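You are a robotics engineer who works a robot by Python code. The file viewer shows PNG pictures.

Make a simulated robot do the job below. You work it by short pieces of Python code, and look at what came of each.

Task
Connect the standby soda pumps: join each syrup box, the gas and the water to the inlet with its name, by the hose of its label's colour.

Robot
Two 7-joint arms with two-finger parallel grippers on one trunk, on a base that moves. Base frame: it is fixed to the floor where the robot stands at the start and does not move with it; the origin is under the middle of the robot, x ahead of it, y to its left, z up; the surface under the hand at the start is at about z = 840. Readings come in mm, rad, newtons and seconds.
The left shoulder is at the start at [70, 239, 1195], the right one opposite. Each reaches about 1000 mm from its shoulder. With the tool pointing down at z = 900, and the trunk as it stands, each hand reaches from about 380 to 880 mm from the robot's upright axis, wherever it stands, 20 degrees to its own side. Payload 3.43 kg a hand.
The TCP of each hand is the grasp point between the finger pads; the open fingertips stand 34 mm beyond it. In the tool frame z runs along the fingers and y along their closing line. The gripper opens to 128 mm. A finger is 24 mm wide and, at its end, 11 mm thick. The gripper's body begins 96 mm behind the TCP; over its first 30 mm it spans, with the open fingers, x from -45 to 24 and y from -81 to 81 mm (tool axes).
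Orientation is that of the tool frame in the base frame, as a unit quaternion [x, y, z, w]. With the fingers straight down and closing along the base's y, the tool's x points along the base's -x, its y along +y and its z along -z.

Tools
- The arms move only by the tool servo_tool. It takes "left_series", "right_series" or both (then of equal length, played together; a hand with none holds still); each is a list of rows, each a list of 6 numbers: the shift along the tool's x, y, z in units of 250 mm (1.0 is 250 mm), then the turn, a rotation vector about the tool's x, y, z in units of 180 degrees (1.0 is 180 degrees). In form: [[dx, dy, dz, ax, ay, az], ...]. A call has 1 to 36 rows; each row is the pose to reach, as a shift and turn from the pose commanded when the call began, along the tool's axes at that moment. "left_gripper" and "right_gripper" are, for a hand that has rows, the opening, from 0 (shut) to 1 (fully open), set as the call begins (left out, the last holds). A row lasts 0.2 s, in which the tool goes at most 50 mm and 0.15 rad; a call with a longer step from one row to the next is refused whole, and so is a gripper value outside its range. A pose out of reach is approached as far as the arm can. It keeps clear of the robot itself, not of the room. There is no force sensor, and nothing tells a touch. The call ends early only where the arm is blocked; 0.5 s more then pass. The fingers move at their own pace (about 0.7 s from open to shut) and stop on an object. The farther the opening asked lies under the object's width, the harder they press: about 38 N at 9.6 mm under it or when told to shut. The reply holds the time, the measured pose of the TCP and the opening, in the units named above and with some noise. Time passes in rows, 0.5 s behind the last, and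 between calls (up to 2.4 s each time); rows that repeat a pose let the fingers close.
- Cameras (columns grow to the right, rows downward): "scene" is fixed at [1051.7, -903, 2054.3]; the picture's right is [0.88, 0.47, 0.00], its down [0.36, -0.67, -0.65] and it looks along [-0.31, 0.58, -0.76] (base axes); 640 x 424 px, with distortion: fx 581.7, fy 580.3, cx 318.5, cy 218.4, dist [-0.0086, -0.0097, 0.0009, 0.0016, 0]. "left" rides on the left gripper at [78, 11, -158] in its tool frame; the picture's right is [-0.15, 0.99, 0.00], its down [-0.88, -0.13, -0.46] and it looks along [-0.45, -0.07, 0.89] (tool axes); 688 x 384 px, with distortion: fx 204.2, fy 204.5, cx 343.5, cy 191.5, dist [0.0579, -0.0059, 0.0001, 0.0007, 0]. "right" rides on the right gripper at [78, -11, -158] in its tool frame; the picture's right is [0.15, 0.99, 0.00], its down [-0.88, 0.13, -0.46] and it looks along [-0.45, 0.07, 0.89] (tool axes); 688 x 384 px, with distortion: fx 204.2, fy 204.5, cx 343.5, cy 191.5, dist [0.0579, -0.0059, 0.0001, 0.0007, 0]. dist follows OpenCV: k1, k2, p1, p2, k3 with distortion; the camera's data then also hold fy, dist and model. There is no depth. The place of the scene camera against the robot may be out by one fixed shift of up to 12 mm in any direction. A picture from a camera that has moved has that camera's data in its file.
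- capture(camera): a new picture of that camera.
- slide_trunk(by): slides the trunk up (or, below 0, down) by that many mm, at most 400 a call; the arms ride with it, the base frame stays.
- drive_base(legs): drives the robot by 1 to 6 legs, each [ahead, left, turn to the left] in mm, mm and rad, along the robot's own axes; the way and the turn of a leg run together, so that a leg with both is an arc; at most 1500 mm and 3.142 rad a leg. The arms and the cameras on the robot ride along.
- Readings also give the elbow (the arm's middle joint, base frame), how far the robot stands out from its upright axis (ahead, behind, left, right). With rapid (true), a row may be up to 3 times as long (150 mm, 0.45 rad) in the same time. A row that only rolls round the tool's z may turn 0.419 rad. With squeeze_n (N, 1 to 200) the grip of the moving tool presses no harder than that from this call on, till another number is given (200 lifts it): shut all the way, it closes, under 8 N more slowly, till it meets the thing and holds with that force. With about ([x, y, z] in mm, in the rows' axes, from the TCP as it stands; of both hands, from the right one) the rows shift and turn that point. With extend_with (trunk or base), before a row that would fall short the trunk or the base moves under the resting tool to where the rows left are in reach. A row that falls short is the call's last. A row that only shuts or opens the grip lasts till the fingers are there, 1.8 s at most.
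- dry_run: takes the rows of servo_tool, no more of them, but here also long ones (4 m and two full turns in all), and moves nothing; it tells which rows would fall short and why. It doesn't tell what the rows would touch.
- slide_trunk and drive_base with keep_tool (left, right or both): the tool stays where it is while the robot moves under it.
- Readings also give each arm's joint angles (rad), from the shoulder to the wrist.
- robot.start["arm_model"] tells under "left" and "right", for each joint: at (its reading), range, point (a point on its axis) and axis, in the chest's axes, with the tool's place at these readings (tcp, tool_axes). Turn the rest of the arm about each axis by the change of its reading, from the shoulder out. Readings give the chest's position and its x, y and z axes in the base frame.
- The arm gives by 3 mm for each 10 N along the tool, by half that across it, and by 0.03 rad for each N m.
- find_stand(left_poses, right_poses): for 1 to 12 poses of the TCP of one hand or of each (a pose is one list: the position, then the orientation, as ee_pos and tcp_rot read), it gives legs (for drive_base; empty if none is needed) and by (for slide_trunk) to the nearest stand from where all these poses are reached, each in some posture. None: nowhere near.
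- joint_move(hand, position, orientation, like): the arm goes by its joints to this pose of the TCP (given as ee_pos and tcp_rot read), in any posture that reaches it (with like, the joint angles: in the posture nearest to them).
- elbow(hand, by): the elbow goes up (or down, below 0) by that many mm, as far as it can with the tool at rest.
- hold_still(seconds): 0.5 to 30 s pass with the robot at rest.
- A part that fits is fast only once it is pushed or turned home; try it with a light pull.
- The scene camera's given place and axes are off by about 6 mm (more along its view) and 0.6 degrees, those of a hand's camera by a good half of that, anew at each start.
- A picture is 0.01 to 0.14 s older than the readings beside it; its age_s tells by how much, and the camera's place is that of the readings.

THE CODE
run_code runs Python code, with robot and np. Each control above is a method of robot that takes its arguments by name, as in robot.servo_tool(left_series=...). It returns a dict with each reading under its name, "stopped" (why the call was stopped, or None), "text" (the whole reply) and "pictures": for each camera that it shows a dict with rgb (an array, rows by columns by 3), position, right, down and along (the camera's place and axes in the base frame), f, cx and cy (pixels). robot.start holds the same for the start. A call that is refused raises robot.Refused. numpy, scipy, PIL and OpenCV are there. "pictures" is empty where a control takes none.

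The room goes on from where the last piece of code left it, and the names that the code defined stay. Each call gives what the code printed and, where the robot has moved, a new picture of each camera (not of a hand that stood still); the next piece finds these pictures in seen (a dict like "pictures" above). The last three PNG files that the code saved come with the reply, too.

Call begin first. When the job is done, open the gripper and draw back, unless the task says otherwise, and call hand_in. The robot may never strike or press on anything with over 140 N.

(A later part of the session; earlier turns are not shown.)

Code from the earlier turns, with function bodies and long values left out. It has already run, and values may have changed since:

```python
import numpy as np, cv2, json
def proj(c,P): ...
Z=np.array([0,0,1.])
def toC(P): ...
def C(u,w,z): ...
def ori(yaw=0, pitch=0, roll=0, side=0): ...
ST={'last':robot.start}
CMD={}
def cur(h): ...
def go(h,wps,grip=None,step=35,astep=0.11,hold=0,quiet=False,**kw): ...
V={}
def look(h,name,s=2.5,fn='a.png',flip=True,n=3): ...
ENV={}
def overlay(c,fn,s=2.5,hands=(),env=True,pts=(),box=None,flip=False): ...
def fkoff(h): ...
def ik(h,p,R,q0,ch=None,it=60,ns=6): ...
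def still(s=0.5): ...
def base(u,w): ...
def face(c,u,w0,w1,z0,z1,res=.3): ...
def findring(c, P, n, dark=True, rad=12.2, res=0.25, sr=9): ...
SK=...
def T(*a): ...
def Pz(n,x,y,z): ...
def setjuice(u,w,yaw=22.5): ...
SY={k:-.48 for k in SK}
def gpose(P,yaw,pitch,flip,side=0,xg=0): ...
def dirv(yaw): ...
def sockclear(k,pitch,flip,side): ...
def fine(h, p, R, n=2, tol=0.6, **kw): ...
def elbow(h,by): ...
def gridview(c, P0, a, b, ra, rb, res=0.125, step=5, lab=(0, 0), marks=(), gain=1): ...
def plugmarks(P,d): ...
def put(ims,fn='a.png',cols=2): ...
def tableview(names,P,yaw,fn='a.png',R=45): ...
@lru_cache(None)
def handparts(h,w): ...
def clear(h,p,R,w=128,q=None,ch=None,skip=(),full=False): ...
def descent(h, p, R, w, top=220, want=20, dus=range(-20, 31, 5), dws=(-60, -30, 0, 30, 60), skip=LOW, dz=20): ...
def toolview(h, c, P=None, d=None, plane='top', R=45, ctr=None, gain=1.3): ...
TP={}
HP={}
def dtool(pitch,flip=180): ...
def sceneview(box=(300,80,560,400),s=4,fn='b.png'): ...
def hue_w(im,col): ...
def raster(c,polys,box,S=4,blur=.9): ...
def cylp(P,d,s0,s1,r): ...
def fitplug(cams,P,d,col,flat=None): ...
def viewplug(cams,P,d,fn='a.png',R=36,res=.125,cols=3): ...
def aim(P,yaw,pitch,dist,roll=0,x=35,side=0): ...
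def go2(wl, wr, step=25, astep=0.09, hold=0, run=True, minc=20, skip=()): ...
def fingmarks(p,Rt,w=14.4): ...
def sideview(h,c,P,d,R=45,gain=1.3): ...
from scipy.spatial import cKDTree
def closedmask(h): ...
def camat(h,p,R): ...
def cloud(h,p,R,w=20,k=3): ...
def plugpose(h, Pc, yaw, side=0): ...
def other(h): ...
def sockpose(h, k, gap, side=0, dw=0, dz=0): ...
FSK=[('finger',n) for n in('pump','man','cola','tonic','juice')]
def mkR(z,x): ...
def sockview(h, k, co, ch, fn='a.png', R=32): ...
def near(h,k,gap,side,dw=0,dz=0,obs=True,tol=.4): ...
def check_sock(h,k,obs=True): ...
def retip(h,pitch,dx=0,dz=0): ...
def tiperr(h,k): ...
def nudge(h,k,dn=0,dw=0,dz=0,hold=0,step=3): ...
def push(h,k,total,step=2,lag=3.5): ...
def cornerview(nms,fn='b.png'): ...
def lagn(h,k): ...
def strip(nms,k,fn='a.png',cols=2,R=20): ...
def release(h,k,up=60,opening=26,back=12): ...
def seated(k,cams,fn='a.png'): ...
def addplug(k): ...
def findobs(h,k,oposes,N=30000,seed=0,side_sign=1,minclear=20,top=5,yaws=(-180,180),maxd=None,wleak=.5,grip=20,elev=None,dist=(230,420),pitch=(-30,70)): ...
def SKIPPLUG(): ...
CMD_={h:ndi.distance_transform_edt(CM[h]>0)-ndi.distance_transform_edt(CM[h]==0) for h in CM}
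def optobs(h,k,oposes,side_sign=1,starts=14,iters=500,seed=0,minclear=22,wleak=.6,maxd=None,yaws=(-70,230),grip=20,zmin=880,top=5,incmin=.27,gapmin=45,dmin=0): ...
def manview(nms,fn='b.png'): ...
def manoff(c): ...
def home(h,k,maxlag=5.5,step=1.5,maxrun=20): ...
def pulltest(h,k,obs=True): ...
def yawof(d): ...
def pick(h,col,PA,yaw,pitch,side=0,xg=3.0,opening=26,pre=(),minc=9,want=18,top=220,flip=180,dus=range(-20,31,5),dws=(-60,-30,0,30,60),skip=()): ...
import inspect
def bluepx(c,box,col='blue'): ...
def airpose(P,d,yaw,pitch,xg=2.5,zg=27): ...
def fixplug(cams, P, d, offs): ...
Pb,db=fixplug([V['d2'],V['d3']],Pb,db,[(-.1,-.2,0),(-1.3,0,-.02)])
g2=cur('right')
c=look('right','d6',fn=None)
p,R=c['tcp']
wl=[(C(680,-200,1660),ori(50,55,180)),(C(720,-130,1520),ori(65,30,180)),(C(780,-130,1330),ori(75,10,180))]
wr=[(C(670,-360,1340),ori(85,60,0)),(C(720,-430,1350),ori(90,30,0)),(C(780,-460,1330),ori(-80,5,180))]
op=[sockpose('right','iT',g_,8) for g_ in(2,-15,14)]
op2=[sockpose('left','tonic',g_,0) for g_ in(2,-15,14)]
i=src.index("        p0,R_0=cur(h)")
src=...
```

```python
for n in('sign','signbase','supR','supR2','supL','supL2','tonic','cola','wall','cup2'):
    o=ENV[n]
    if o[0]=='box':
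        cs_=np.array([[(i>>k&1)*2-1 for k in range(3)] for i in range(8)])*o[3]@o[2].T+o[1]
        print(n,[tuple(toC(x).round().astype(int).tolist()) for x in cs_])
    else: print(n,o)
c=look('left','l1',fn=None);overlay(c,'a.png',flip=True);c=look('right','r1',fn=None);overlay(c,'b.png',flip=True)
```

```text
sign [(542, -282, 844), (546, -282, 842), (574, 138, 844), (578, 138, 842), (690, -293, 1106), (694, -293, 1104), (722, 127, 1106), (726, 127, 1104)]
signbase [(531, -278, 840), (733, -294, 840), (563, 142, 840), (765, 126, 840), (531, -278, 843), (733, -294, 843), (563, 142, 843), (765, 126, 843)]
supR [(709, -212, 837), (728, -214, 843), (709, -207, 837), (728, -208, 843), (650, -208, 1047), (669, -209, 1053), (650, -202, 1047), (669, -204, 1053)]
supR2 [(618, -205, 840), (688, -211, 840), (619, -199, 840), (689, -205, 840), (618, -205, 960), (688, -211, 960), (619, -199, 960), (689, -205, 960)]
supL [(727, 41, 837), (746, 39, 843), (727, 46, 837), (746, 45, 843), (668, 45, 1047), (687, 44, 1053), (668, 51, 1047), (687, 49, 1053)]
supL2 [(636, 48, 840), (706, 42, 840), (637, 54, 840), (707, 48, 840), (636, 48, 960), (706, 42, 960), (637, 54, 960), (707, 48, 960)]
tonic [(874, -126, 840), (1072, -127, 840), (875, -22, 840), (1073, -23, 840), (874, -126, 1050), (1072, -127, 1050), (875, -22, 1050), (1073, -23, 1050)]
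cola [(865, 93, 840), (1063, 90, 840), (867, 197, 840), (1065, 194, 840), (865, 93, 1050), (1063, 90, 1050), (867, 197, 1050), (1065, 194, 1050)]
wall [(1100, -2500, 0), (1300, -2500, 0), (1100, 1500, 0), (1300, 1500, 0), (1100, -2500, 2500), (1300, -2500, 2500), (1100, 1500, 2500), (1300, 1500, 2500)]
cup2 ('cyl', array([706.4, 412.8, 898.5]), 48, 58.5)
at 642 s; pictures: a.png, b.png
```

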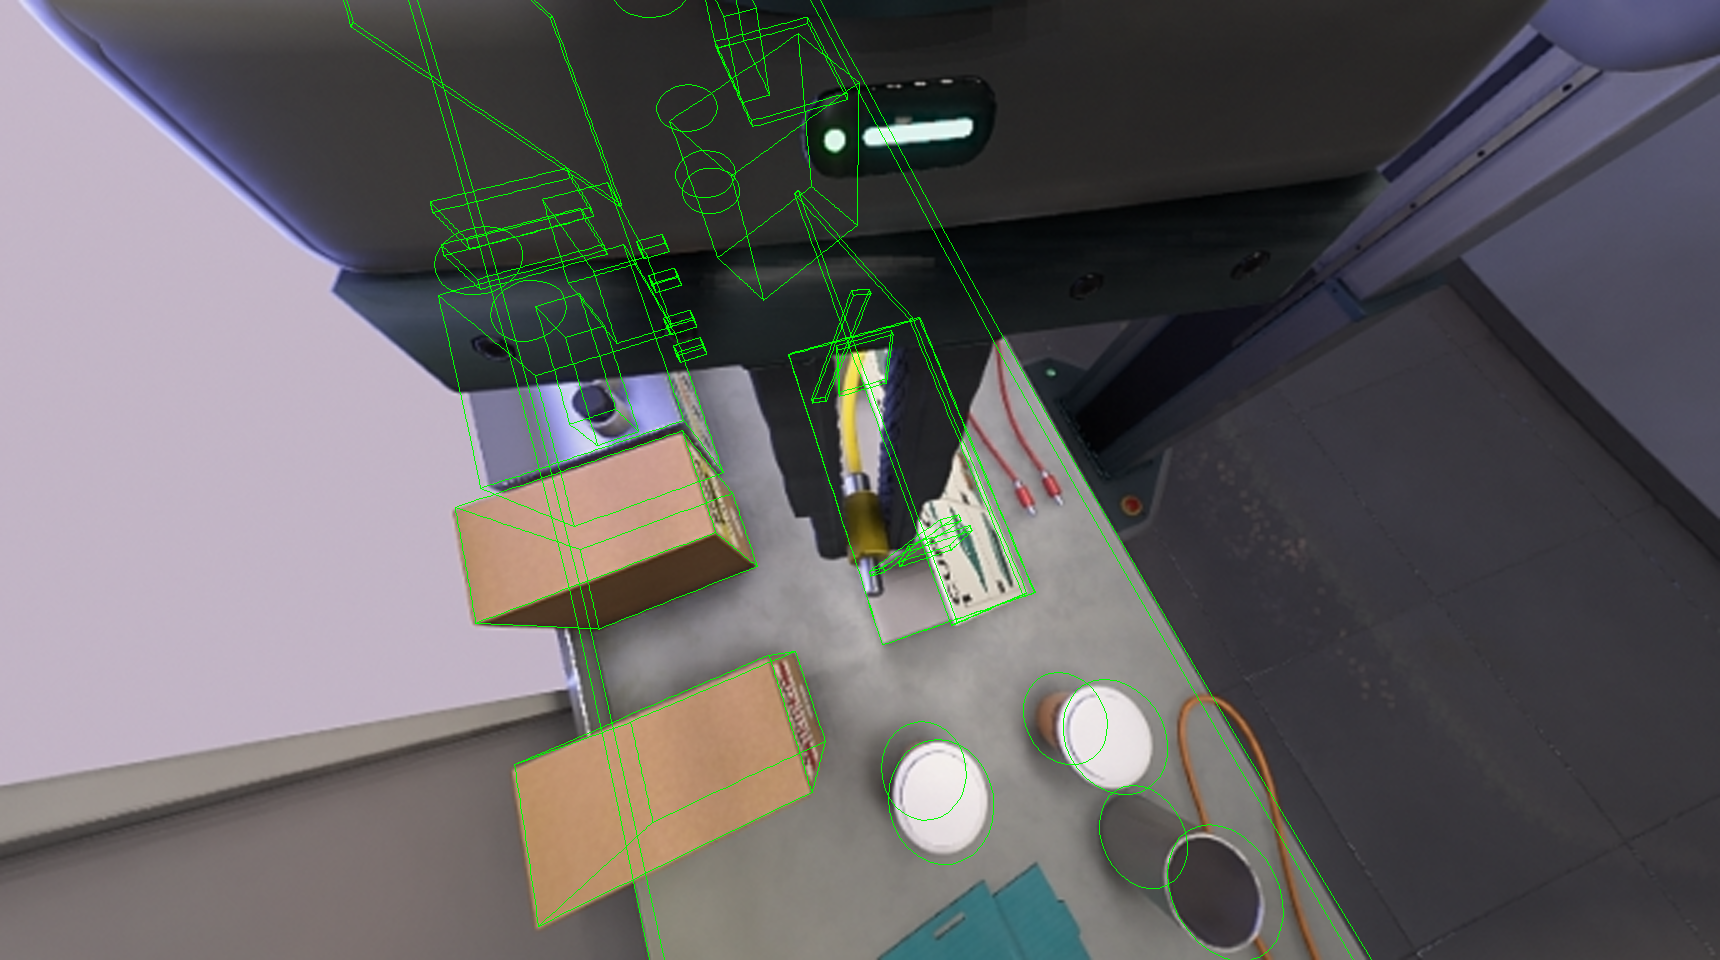

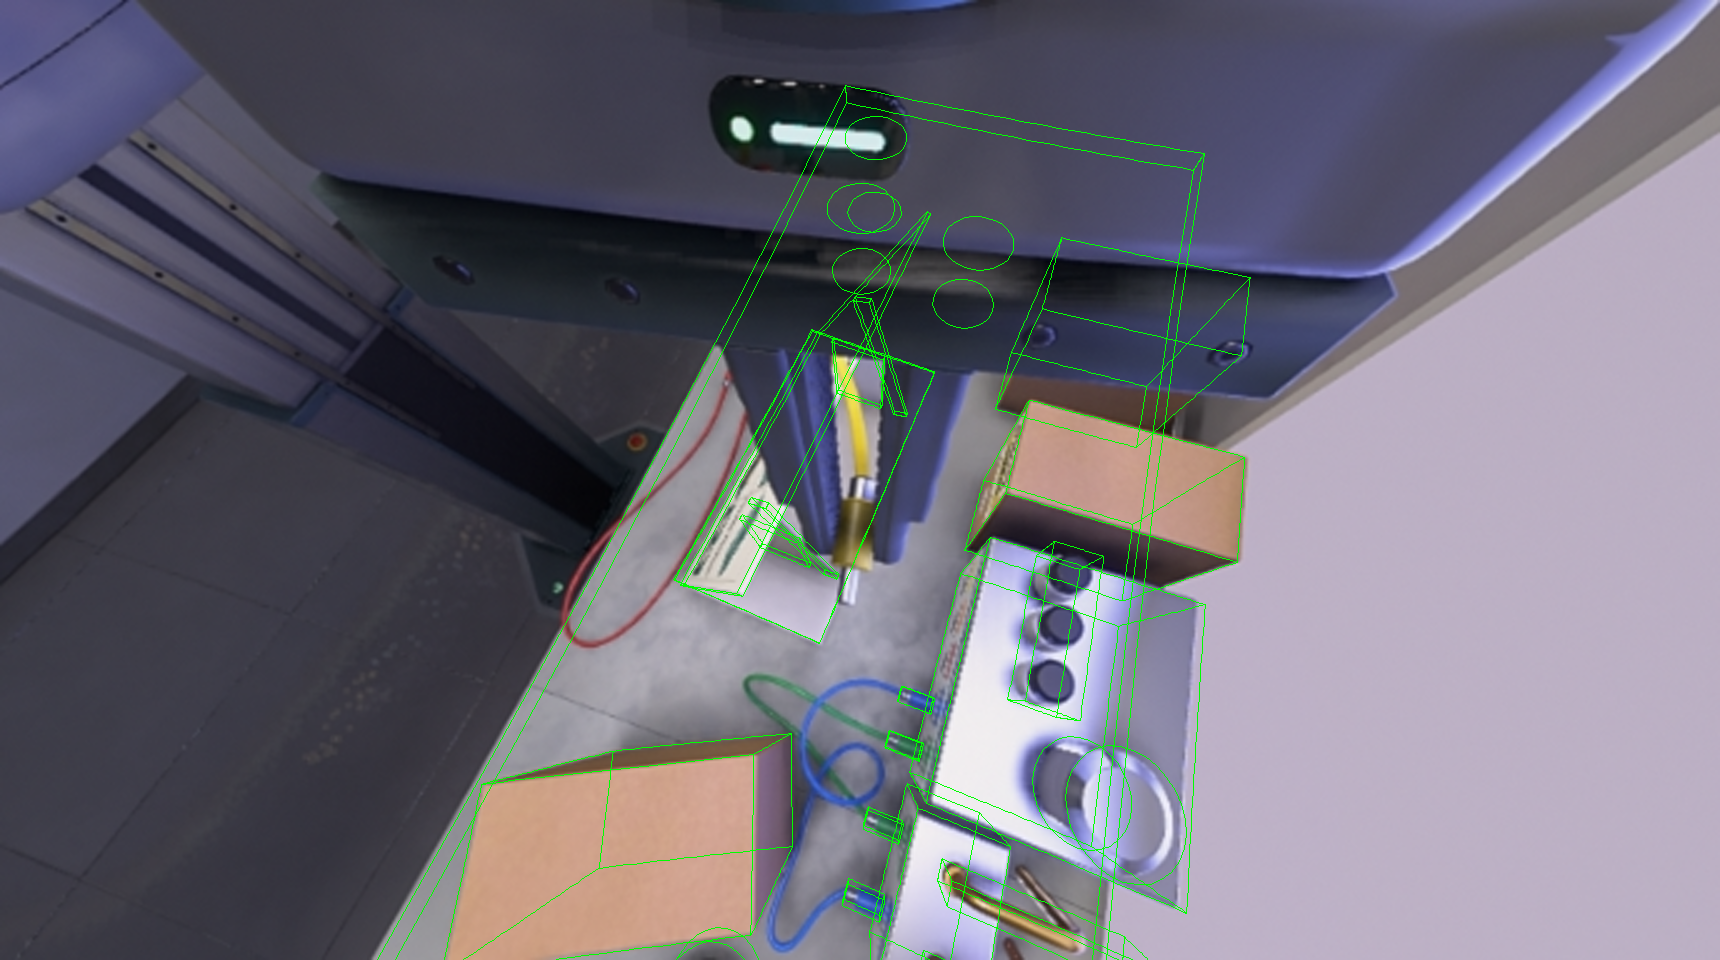

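```python
def evalobs(h,k,p,R,oposes,grip=16):
    c=camat(h,p,R);n=-dirv(SY[k]);q=proj(c,[SK[k],SK[k]+Z,SK[k]+40*n]);d=SK[k]-c['position'];d/=np.linalg.norm(d);a=np.cross(Z,-n)
    qq,e=ik(h,p-fkoff(h),R,np.array(ST['last'][h+'_joint angles']),None)
    gap=cKDTree(np.concatenate([cloud(other(h),*o) for o in oposes])).query(cloud(h,p,R,k=6))[0].min() if oposes else 0
    free=[round(float(CMD_[h][int(np.clip(x[1],0,383)),int(np.clip(x[0],0,687))])) for x in q[[0,2]]]
    print(toC(p),'cam',toC(c['position']),'px',q[[0,2]].round().tolist(),free,'sz %.2f leak %.2f inc %.2f'%(1/np.linalg.norm(q[1]-q[0]),abs(d[2]/(d@a)),-d@n),clear(h,p,R,grip,qq),'ik %.2f'%e,'gap',round(gap),'dist',round(np.linalg.norm(p+29*R[:,2]-SK[k])))
for pp,o in [((765,-280,920),(-60,-8,180,0)),((760,-280,920),(-55,-12,180,0)),((760,-270,920),(-60,-18,180,0)),((760,-270,920),(-55,-18,180,-8)),((765,-290,920),(-45,-5,180,3)),((770,-270,925),(-70,-22,180,-5))]:
    print(o,end=' ');evalobs('right','tonic',C(*pp),ori(*o),op2)
```

```text
(-60, -8, 180, 0) [ 765. -280.  920.] cam [ 823.4 -358.1 1066.8] px [[170.0, 235.0], [205.0, 249.0]] [-18, -37] sz 1.14 leak 0.62 inc 0.14 (33.2, 'body', 'sign') ik 0.00 gap 99 dist 231
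(-55, -12, 180, 0) [ 760. -280.  920.] cam [ 830.8 -360.9 1059.7] px [[155.0, 216.0], [191.0, 232.0]] [7, -20] sz 1.10 leak 0.59 inc 0.12 (33.3, 'body', 'juice') ik 0.00 gap 101 dist 233
(-60, -18, 180, 0) [ 760. -270.  920.] cam [ 830.4 -368.9 1047.7] px [[177.0, 214.0], [212.0, 226.0]] [-3, -14] sz 1.23 leak 0.53 inc 0.12 (30.7, 'body', 'pump') ik 0.00 gap 104 dist 223
(-55, -18, 180, -8) [ 760. -270.  920.] cam [ 853.3 -352.3 1044.9] px [[141.0, 224.0], [185.0, 235.0]] [11, -24] sz 1.04 leak 0.55 inc 0.06 (16.5, 'body', 'pump') ik 0.00 gap 92 dist 227
(-45, -5, 180, 3) [ 765. -290.  920.] cam [ 830.5 -350.4 1072. ] px [[130.0, 198.0], [166.0, 222.0]] [36, -4] sz 0.97 leak 0.65 inc 0.12 (28.1, 'body', 'juice') ik 0.00 gap 98 dist 240
(-70, -22, 180, -5) [ 770. -270.  925.] cam [ 834.8 -384.2 1042.5] px [[212.0, 231.0], [243.0, 236.0]] [-19, -22] sz 1.42 leak 0.49 inc 0.11 (14.3, 'body', 'pump') ik 0.00 gap 119 dist 217
at 642 s; pictures: none, as the robot has not moved
```

```python
OB=(C(750,-290,918),ori(-36,-4,180,7));evalobs('right','tonic',*OB,op2)
s16=sockpose('left','tonic',15)
wl=[(C(815,30,1250),ori(70,10,180)),(C(805,10,1110),ori(65,10,180)),(C(815,-30,1040),ori(35,10,180)),(s16[0]+C(4,0,75),s16[1]),(s16[0]+C(2,0,35),s16[1]),s16]
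wr=[(C(820,-290,1250),ori(-75,3,180)),(C(805,-300,1110),ori(-70,0,180)),(C(785,-300,1040),ori(-55,-2,180,3)),(OB[0]+C(18,0,75),OB[1]),(OB[0]+C(10,0,35),OB[1]),OB]
go2(wl,wr,run=False,skip=FSK+SKIPPLUG())
go2(wl[:3],wr[:3],step=15,astep=.06,skip=FSK+SKIPPLUG());still(1)
sceneview((200,0,640,424),2.6);look('left','l1');look('right','r1',fn='c.png');
```

```text
[ 750. -290.  918.] cam [ 815.6 -346.6 1071.4] px [[108.0, 150.0], [143.0, 182.0]] [88, 41] sz 0.85 leak 0.66 inc 0.17 (18.6, 'body', 'juice') ik 0.00 gap 99 dist 246
   [ 815.   30. 1250.] (106.9, 'finger', 'sign') ikerr 0.000 [1.94, 0.33, -2.11, 1.42, 1.85, -1.34, -0.97]
   [ 805.   10. 1110.] (60.8, 'finger', 'supL') ikerr 0.000 [1.75, 0.28, -2.18, 1.43, 1.7, -1.15, -0.93]
   [ 815.  -30. 1040.] (38.0, 'body', 'sign') ikerr 0.000 [1.63, 0.21, -2.19, 1.36, 1.58, -1.02, -1.37]
   [827.1 -73.3 994.1] (37.1, 'body', 'sign') ikerr 0.000 [1.54, 0.16, -2.19, 1.27, 1.5, -0.88, -1.94]
   [825.1 -73.3 954.1] (39.1, 'body', 'sign') ikerr 0.000 [1.47, 0.14, -2.2, 1.21, 1.48, -0.84, -1.95]
   [823.1 -73.3 919.1] (28.1, 'wrist', 'sign') ikerr 0.000 [1.41, 0.11, -2.21, 1.14, 1.46, -0.81, -1.97]
   [ 820. -290. 1250.] (123.6, 'finger', 'sign') ikerr 0.000 [1.85, 0.44, -1.95, 1.4, -1.31, 1.4, 2.21]
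   [ 805. -300. 1110.] (68.2, 'finger', 'sign') ikerr 0.000 [1.66, 0.47, -2.0, 1.43, -1.43, 1.2, 2.15]
   [ 785. -300. 1040.] (46.6, 'body', 'sign') ikerr 0.000 [1.55, 0.51, -2.02, 1.48, -1.53, 1.06, 1.93]
   [ 768. -290.  993.] (20.8, 'body', 'sign') ikerr 0.000 [1.46, 0.53, -2.01, 1.48, -1.55, 0.95, 1.58]
   [ 760. -290.  953.] (16.2, 'body', 'sign') ikerr 0.000 [1.4, 0.51, -2.02, 1.44, -1.59, 0.9, 1.59]
   [ 750. -290.  918.] (18.6, 'body', 'juice') ikerr 0.000 [1.35, 0.5, -2.04, 1.42, -1.62, 0.85, 1.59]
plug distance 222 337 hand gap 101 (28.1, 'wrist', 'sign') 0.0 (16.2, 'body', 'sign') 0.0
plug distance 273 338 hand gap 139 (38.0, 'body', 'sign') 0.0 (46.6, 'body', 'sign') 0.0
left C=[ 815.3  -29.6 1040.8] w=14.4 elbowC=[ 605.4  180.8 1453.3] q=[1.63, 0.22, -2.18, 1.36, 1.57, -1.02, -1.36] err=[0.3 0.4 0.8] ang=0.2
right C=[ 783.3 -300.1 1040.7] w=14.5 elbowC=[ 576.5 -548.8 1426. ] q=[1.55, 0.51, -2.01, 1.48, -1.53, 1.05, 1.93] err=[-1.7 -0.1  0.7] ang=0.3
at 649 s; pictures: scene, right, left, b.png, a.png, c.png
```

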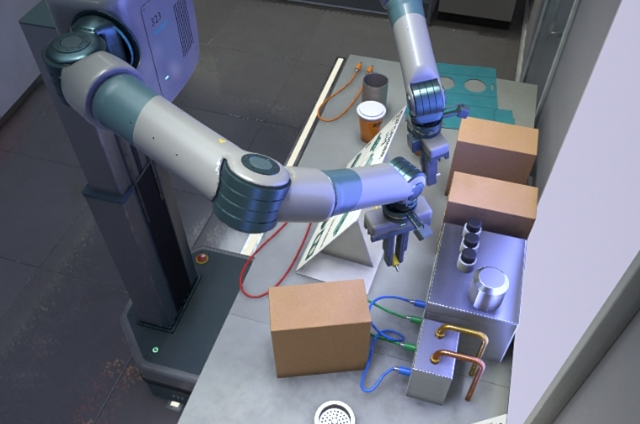

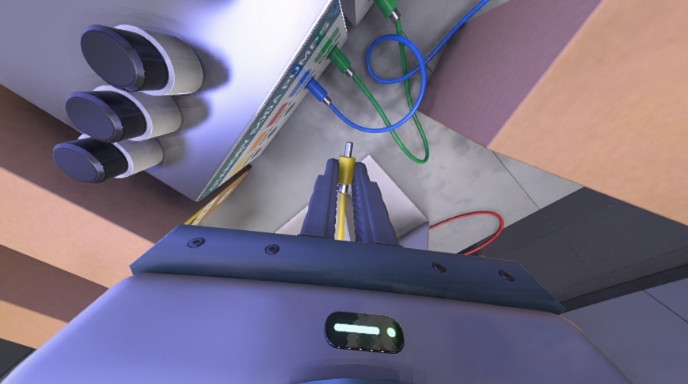

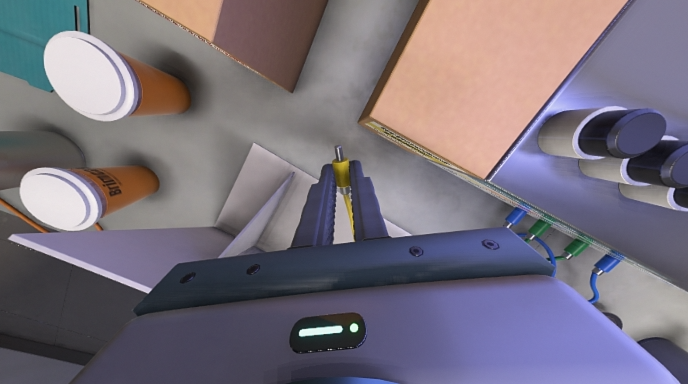

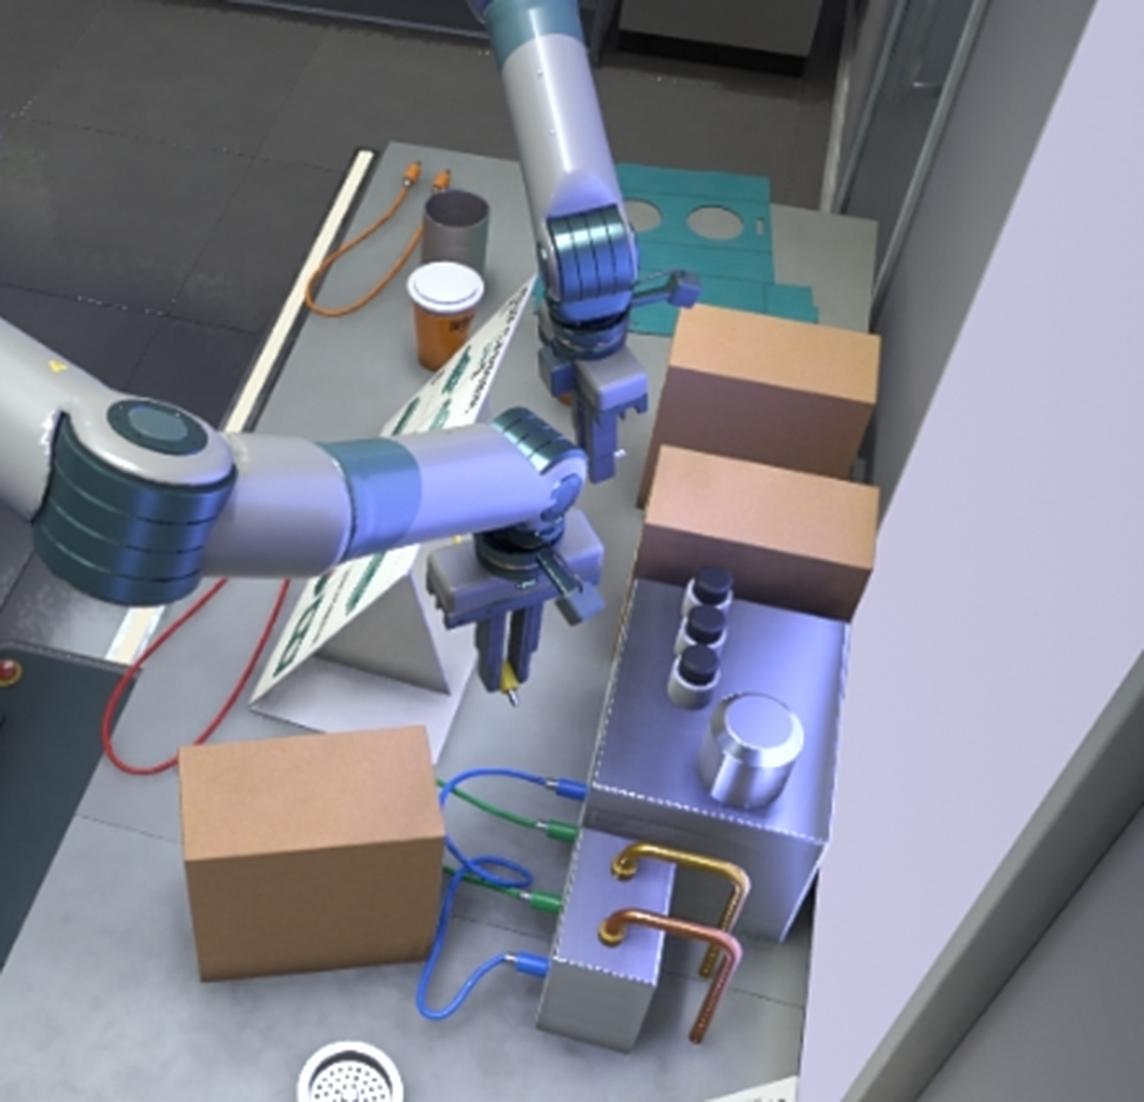

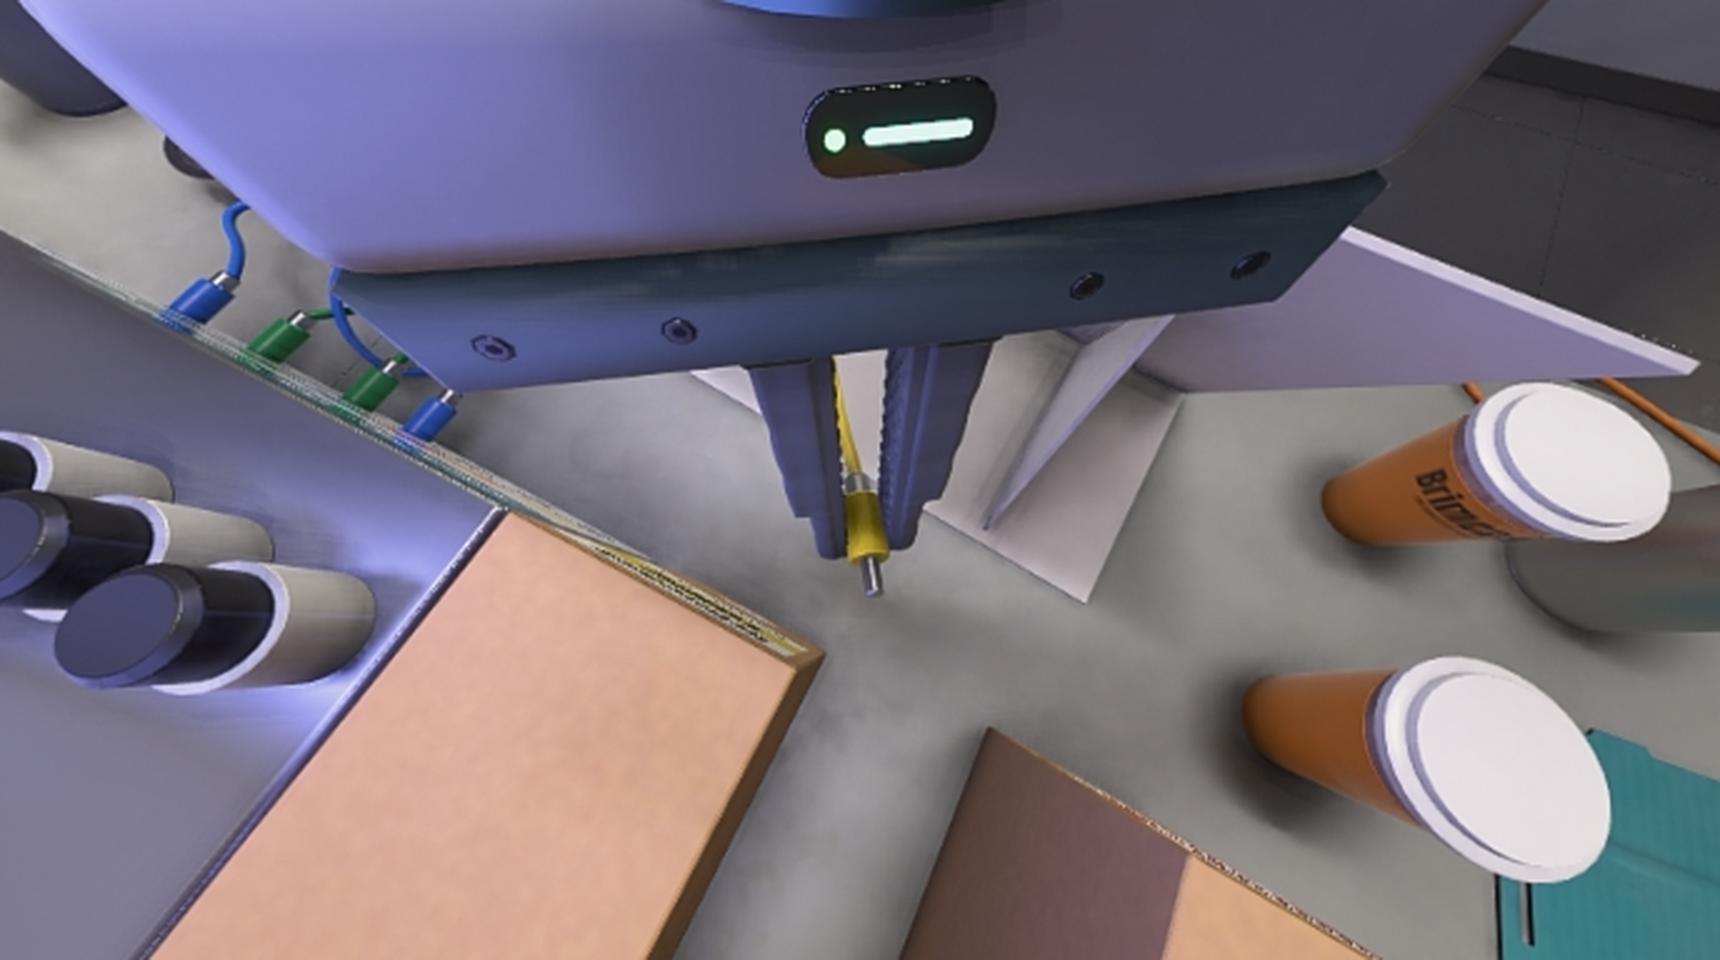

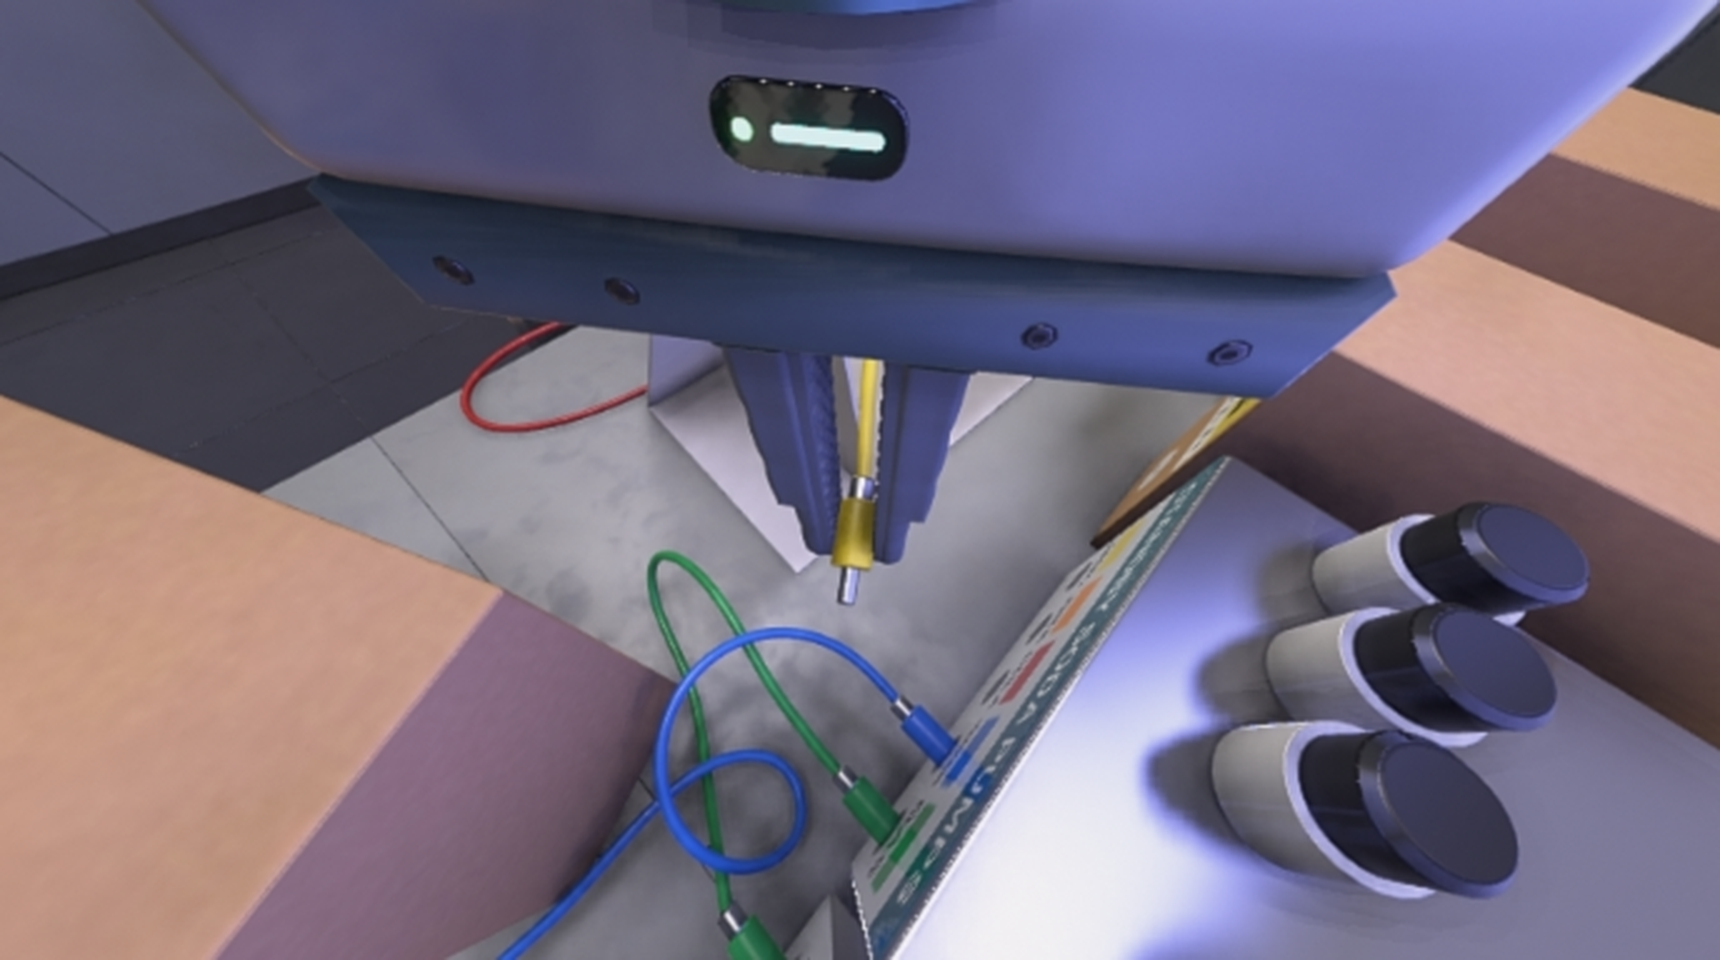

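```python
OB=(C(753,-287,926),ori(-36,-4,180,7))
wr2=[(OB[0]+C(22,0,70),OB[1]),(OB[0]+C(13,0,33),OB[1]),OB]
if go2(wl[3:],wr2,step=10,astep=.05,skip=FSK+SKIPPLUG(),minc=17):
    fine('left',*s16);still(1);check_sock('left','tonic');print(tiperr('left','tonic'));look('right','r1',fn='c.png')
```

```text
plug distance 217 269 hand gap 98 (28.1, 'wrist', 'sign') 0.0 (19.7, 'body', 'sign') 0.0
left C=[823.  -72.8 918.2] w=14.4 elbowC=[ 596.3  144.6 1349.1] q=[1.38, 0.14, -2.14, 1.14, 1.4, -0.85, -1.98] err=[-0.1  0.5 -0.9] ang=0.2
right C=[ 750.1 -288.3  926.3] w=14.5 elbowC=[ 569.5 -543.8 1352. ] q=[1.36, 0.49, -2.03, 1.41, -1.61, 0.87, 1.6] err=[-2.9 -1.3  0.3] ang=0.2
by readings: gap 14.4 dw -0.3 dz -0.2  yaw 0.0 pitch 0.2
ring seen off by [ 0.   3.7 -2.6] 0.97
left C=[824.6 -73.5 918.4] w=14.4 elbowC=[ 595.7  146.2 1347.3] q=[1.37, 0.13, -2.14, 1.14, 1.39, -0.85, -1.97] err=[ 1.5 -0.2 -0.7] ang=0.2
[13.5 -0.1 -0.7]
at 656 s; pictures: scene, right, left, a.png, c.png
```

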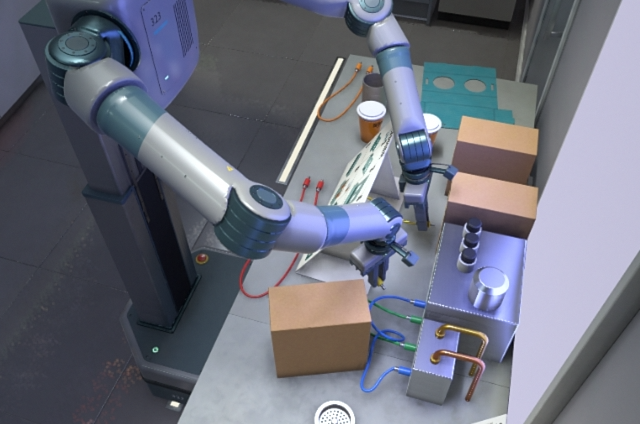

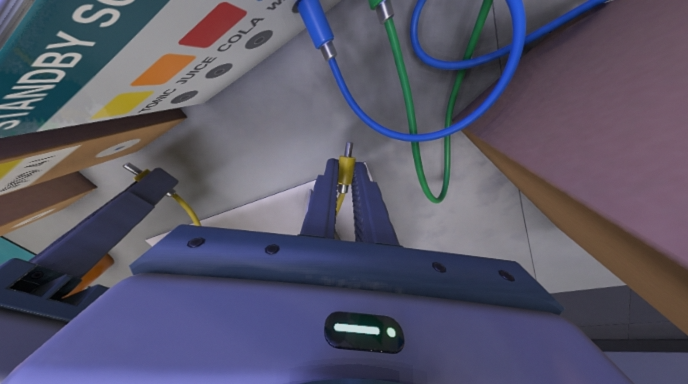

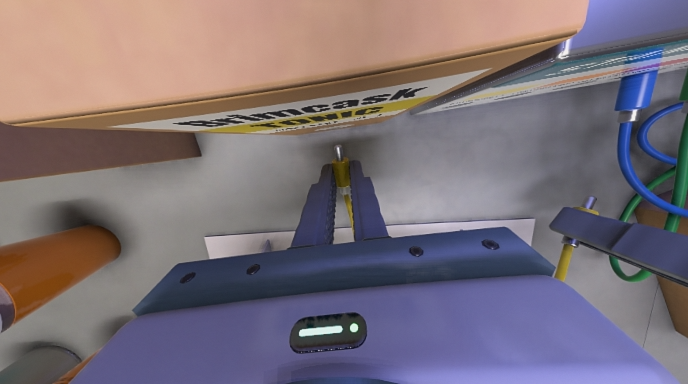

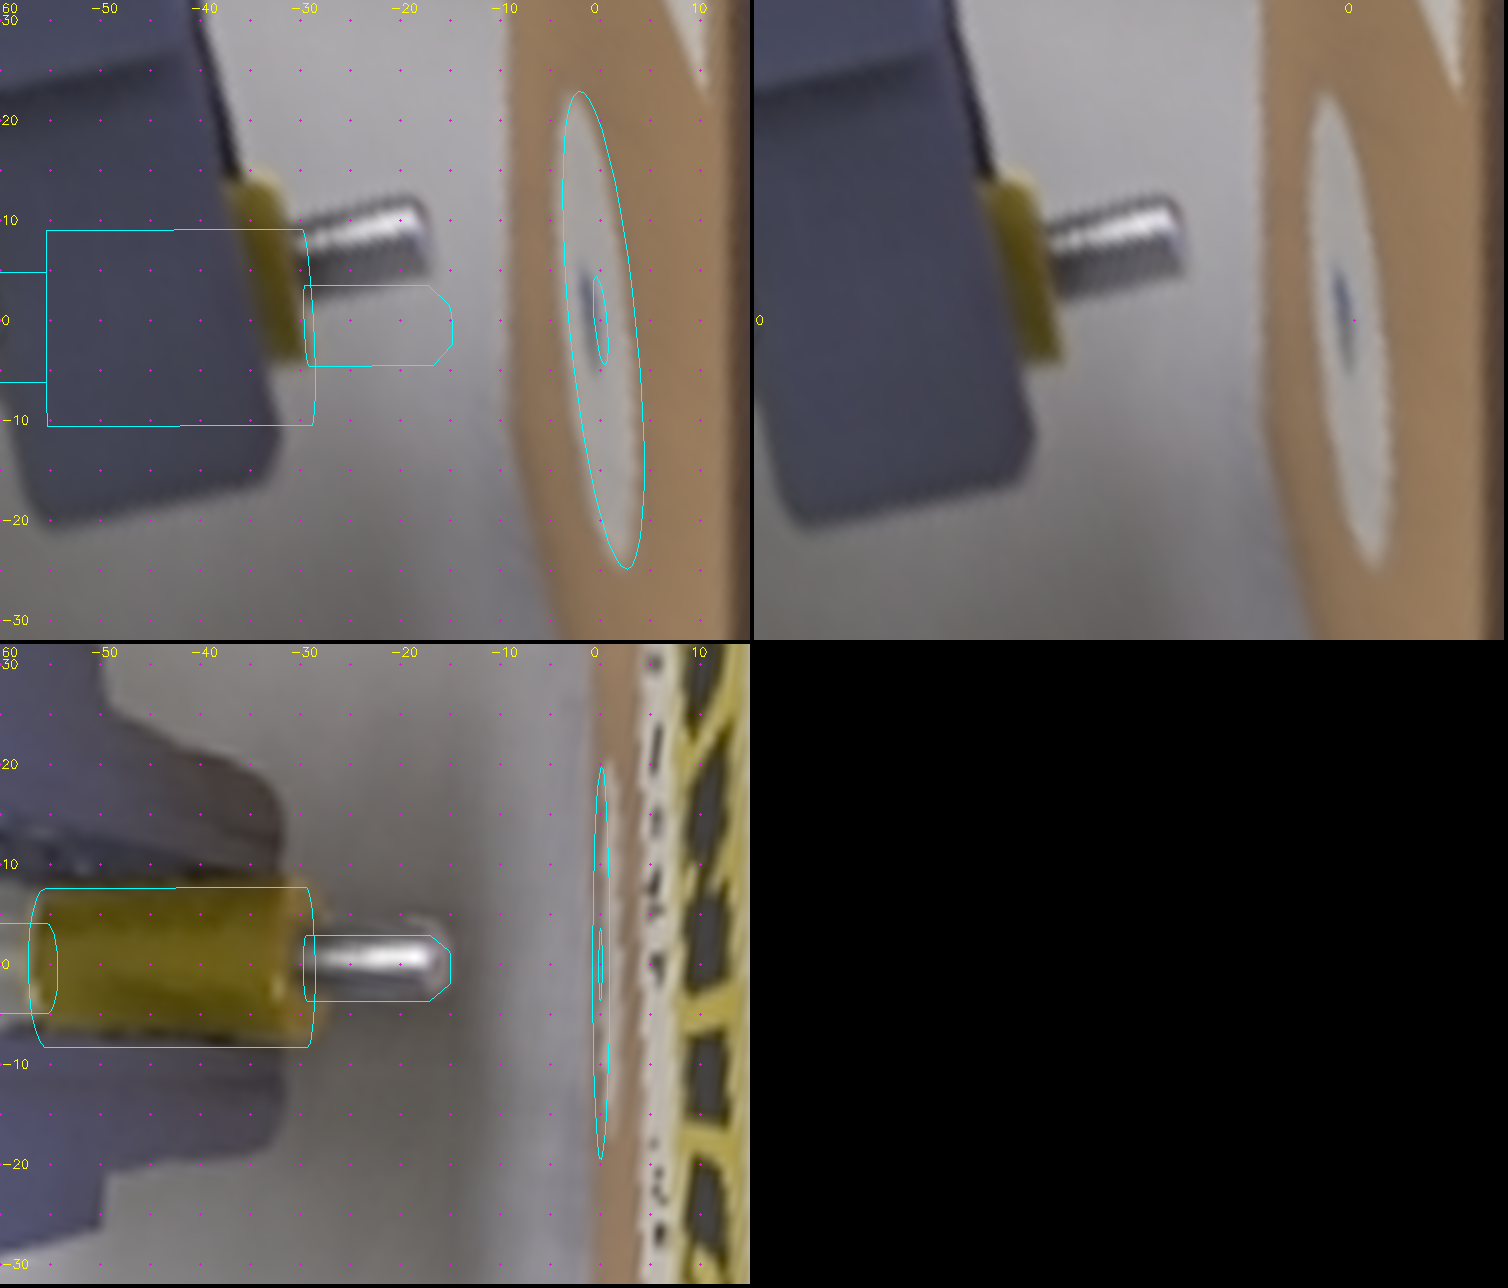

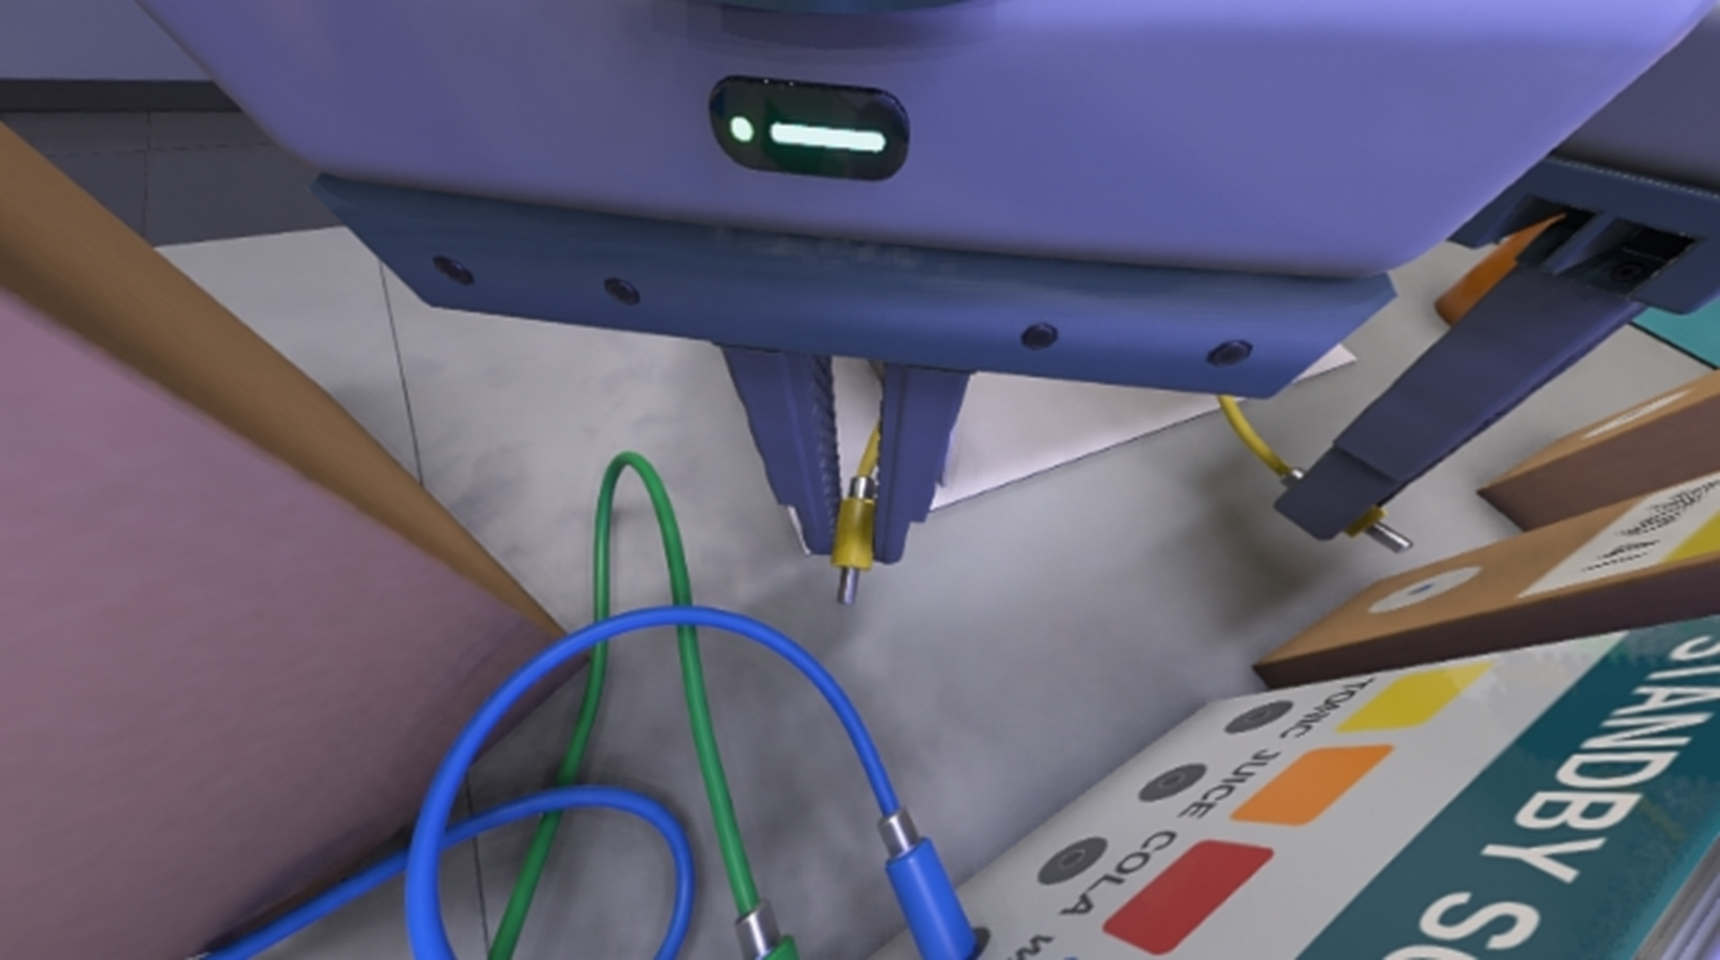

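```python
ims=[toolview('left',V[n],*HP['left'],R=40) for n in('pk','pk2','l1','ch')]
put(ims,'a.png',cols=4)
TP['right']=V['co']['tcp'];TP['left']=V['ch']['tcp']
put([sideview('right',V['ch'],*HP['right'],gain=1.8),sideview('left',V['co'],*HP['left'],gain=1.8)],'b.png')
```

```text
at 656 s; pictures: a.png, b.png
```

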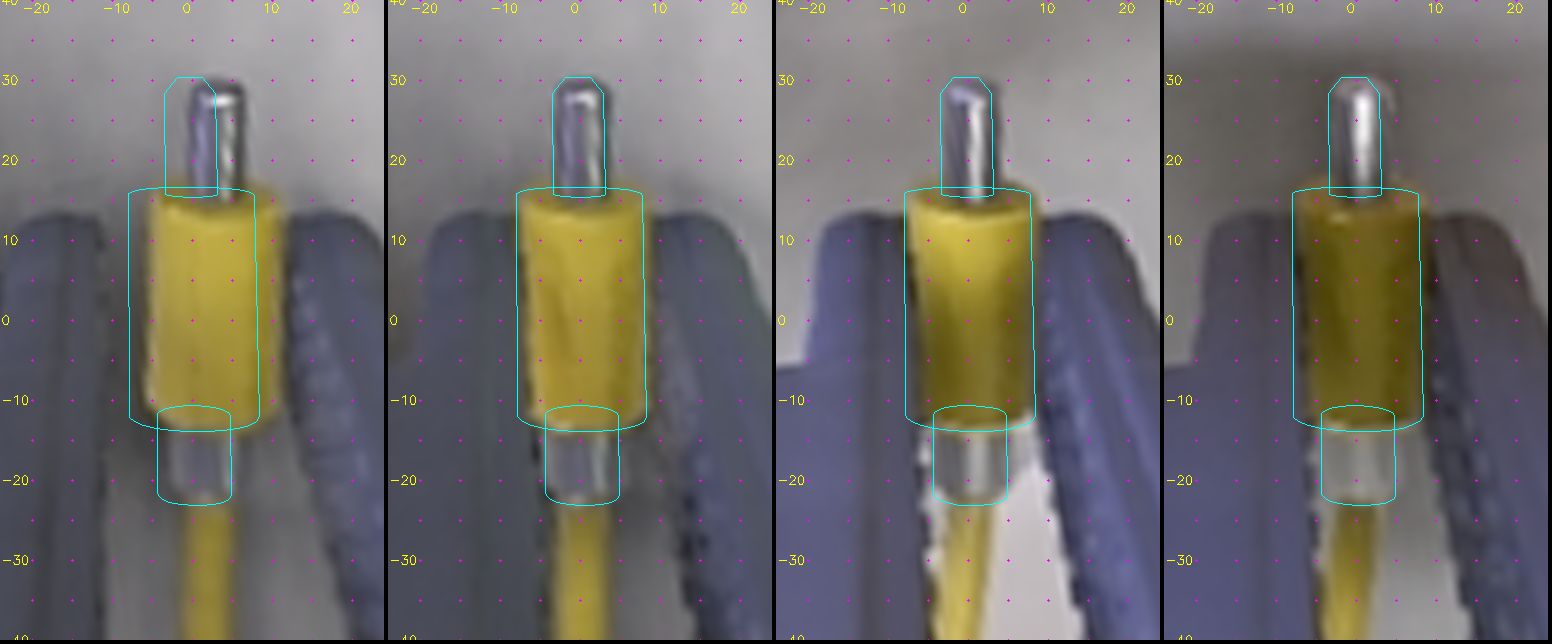

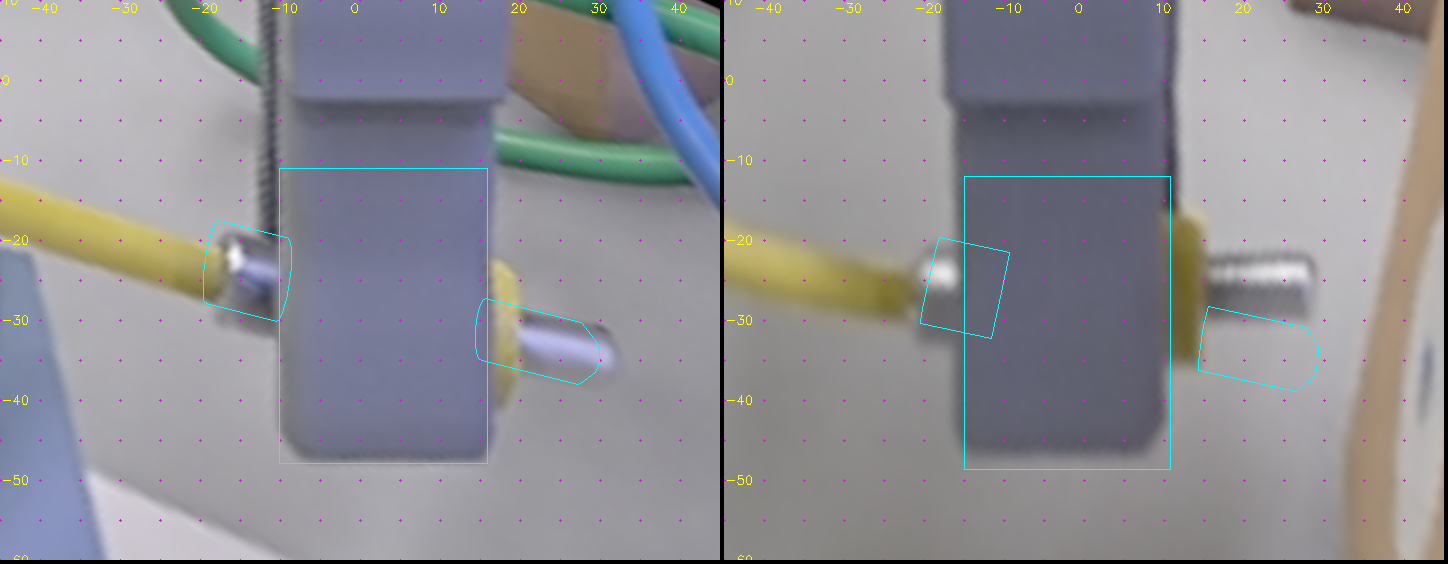

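```python
CMD.clear()
ok=go2([wl[4],wl[3],wl[2],wl[1],wl[0]],[wr2[1],wr2[0],wr[2],wr[1],wr[0]],step=15,astep=.06,skip=FSK+SKIPPLUG(),minc=17)
wl3=[(C(780,40,1350),ori(80,5,180)),(C(730,10,1350),ori(-90,30,0)),(C(700,-90,1330),ori(-85,62,0)),(C(685,-150,1305),ori(-85,85,0))]
wr3=[(C(780,-290,1350),ori(-70,8,180)),(C(730,-290,1500),ori(-60,30,180)),(C(700,-240,1640),ori(-52,55,180)),(C(685,-195,1705),ori(-50,72,180))]
if ok: go2(wl3,wr3,run=False);go2(wl3,wr3,step=22,astep=.08)
still(1);sceneview((200,0,640,424),2.6);look('left','l1',flip=False);
```

```text
plug distance 217 326 hand gap 98 (37.1, 'body', 'sign') 0.0 (19.7, 'body', 'sign') 0.0
left C=[ 812.5   27.8 1251.3] w=14.4 elbowC=[ 572.9  238.9 1563.4] q=[1.9, 0.36, -2.02, 1.43, 1.78, -1.4, -0.94] err=[-2.5 -2.2  1.3] ang=0.1
right C=[ 822.3 -290.8 1251.4] w=14.5 elbowC=[ 577.1 -516.4 1546.6] q=[1.85, 0.43, -1.93, 1.39, -1.32, 1.41, 2.21] err=[ 2.3 -0.8  1.4] ang=0.2
   [ 780.   40. 1350.] (118.6, 'finger', 'sign') ikerr 0.000 [2.03, 0.44, -1.95, 1.48, 1.94, -1.51, -0.82]
   [ 730.   10. 1350.] (177.3, 'finger', 'sign') ikerr 0.000 [1.91, 0.75, -1.77, 1.72, 2.15, -1.15, -0.71]
   [ 700.  -90. 1330.] (149.8, 'finger', 'sign') ikerr 0.000 [1.61, 0.82, -1.63, 1.93, 2.23, -0.58, -0.75]
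   [ 685. -150. 1305.] (64.1, 'forearm', 'sign') ikerr 0.000 [1.14, 0.74, -1.31, 1.94, 2.39, -0.38, -1.13]
   [ 780. -290. 1350.] (133.3, 'finger', 'sign') ikerr 0.000 [2.02, 0.45, -1.91, 1.52, -1.28, 1.55, 2.22]
   [ 730. -290. 1500.] (209.3, 'finger', 'sign') ikerr 0.000 [2.34, 0.34, -1.98, 1.64, -1.29, 1.75, 2.15]
   [ 700. -240. 1640.] (296.2, 'finger', 'wall') ikerr 0.000 [2.69, 0.07, -2.15, 1.6, -1.31, 1.74, 1.97]
   [ 685. -195. 1705.] (329.8, 'finger', 'wall') ikerr 0.000 [2.79, -0.09, -2.18, 1.56, -1.42, 1.78, 1.92]
plug distance 318 396 hand gap 192 (64.1, 'forearm', 'sign') 0.0 (133.3, 'finger', 'sign') 0.0
plug distance 318 396 hand gap 192 (64.1, 'forearm', 'sign') 0.0 (133.3, 'finger', 'sign') 0.0
left C=[ 682.  -151.8 1305.3] w=14.4 elbowC=[ 491.   377.8 1312.1] q=[1.15, 0.73, -1.32, 1.95, 2.38, -0.37, -1.11] err=[-3.  -1.8  0.3] ang=0.2
right C=[ 686.  -194.6 1705.2] w=14.5 elbowC=[ 384.8 -326.5 1824.4] q=[2.69, -0.03, -2.05, 1.56, -1.54, 1.91, 1.93] err=[1.  0.4 0.2] ang=0.3
at 673 s; pictures: scene, right, left, b.png, a.png
```

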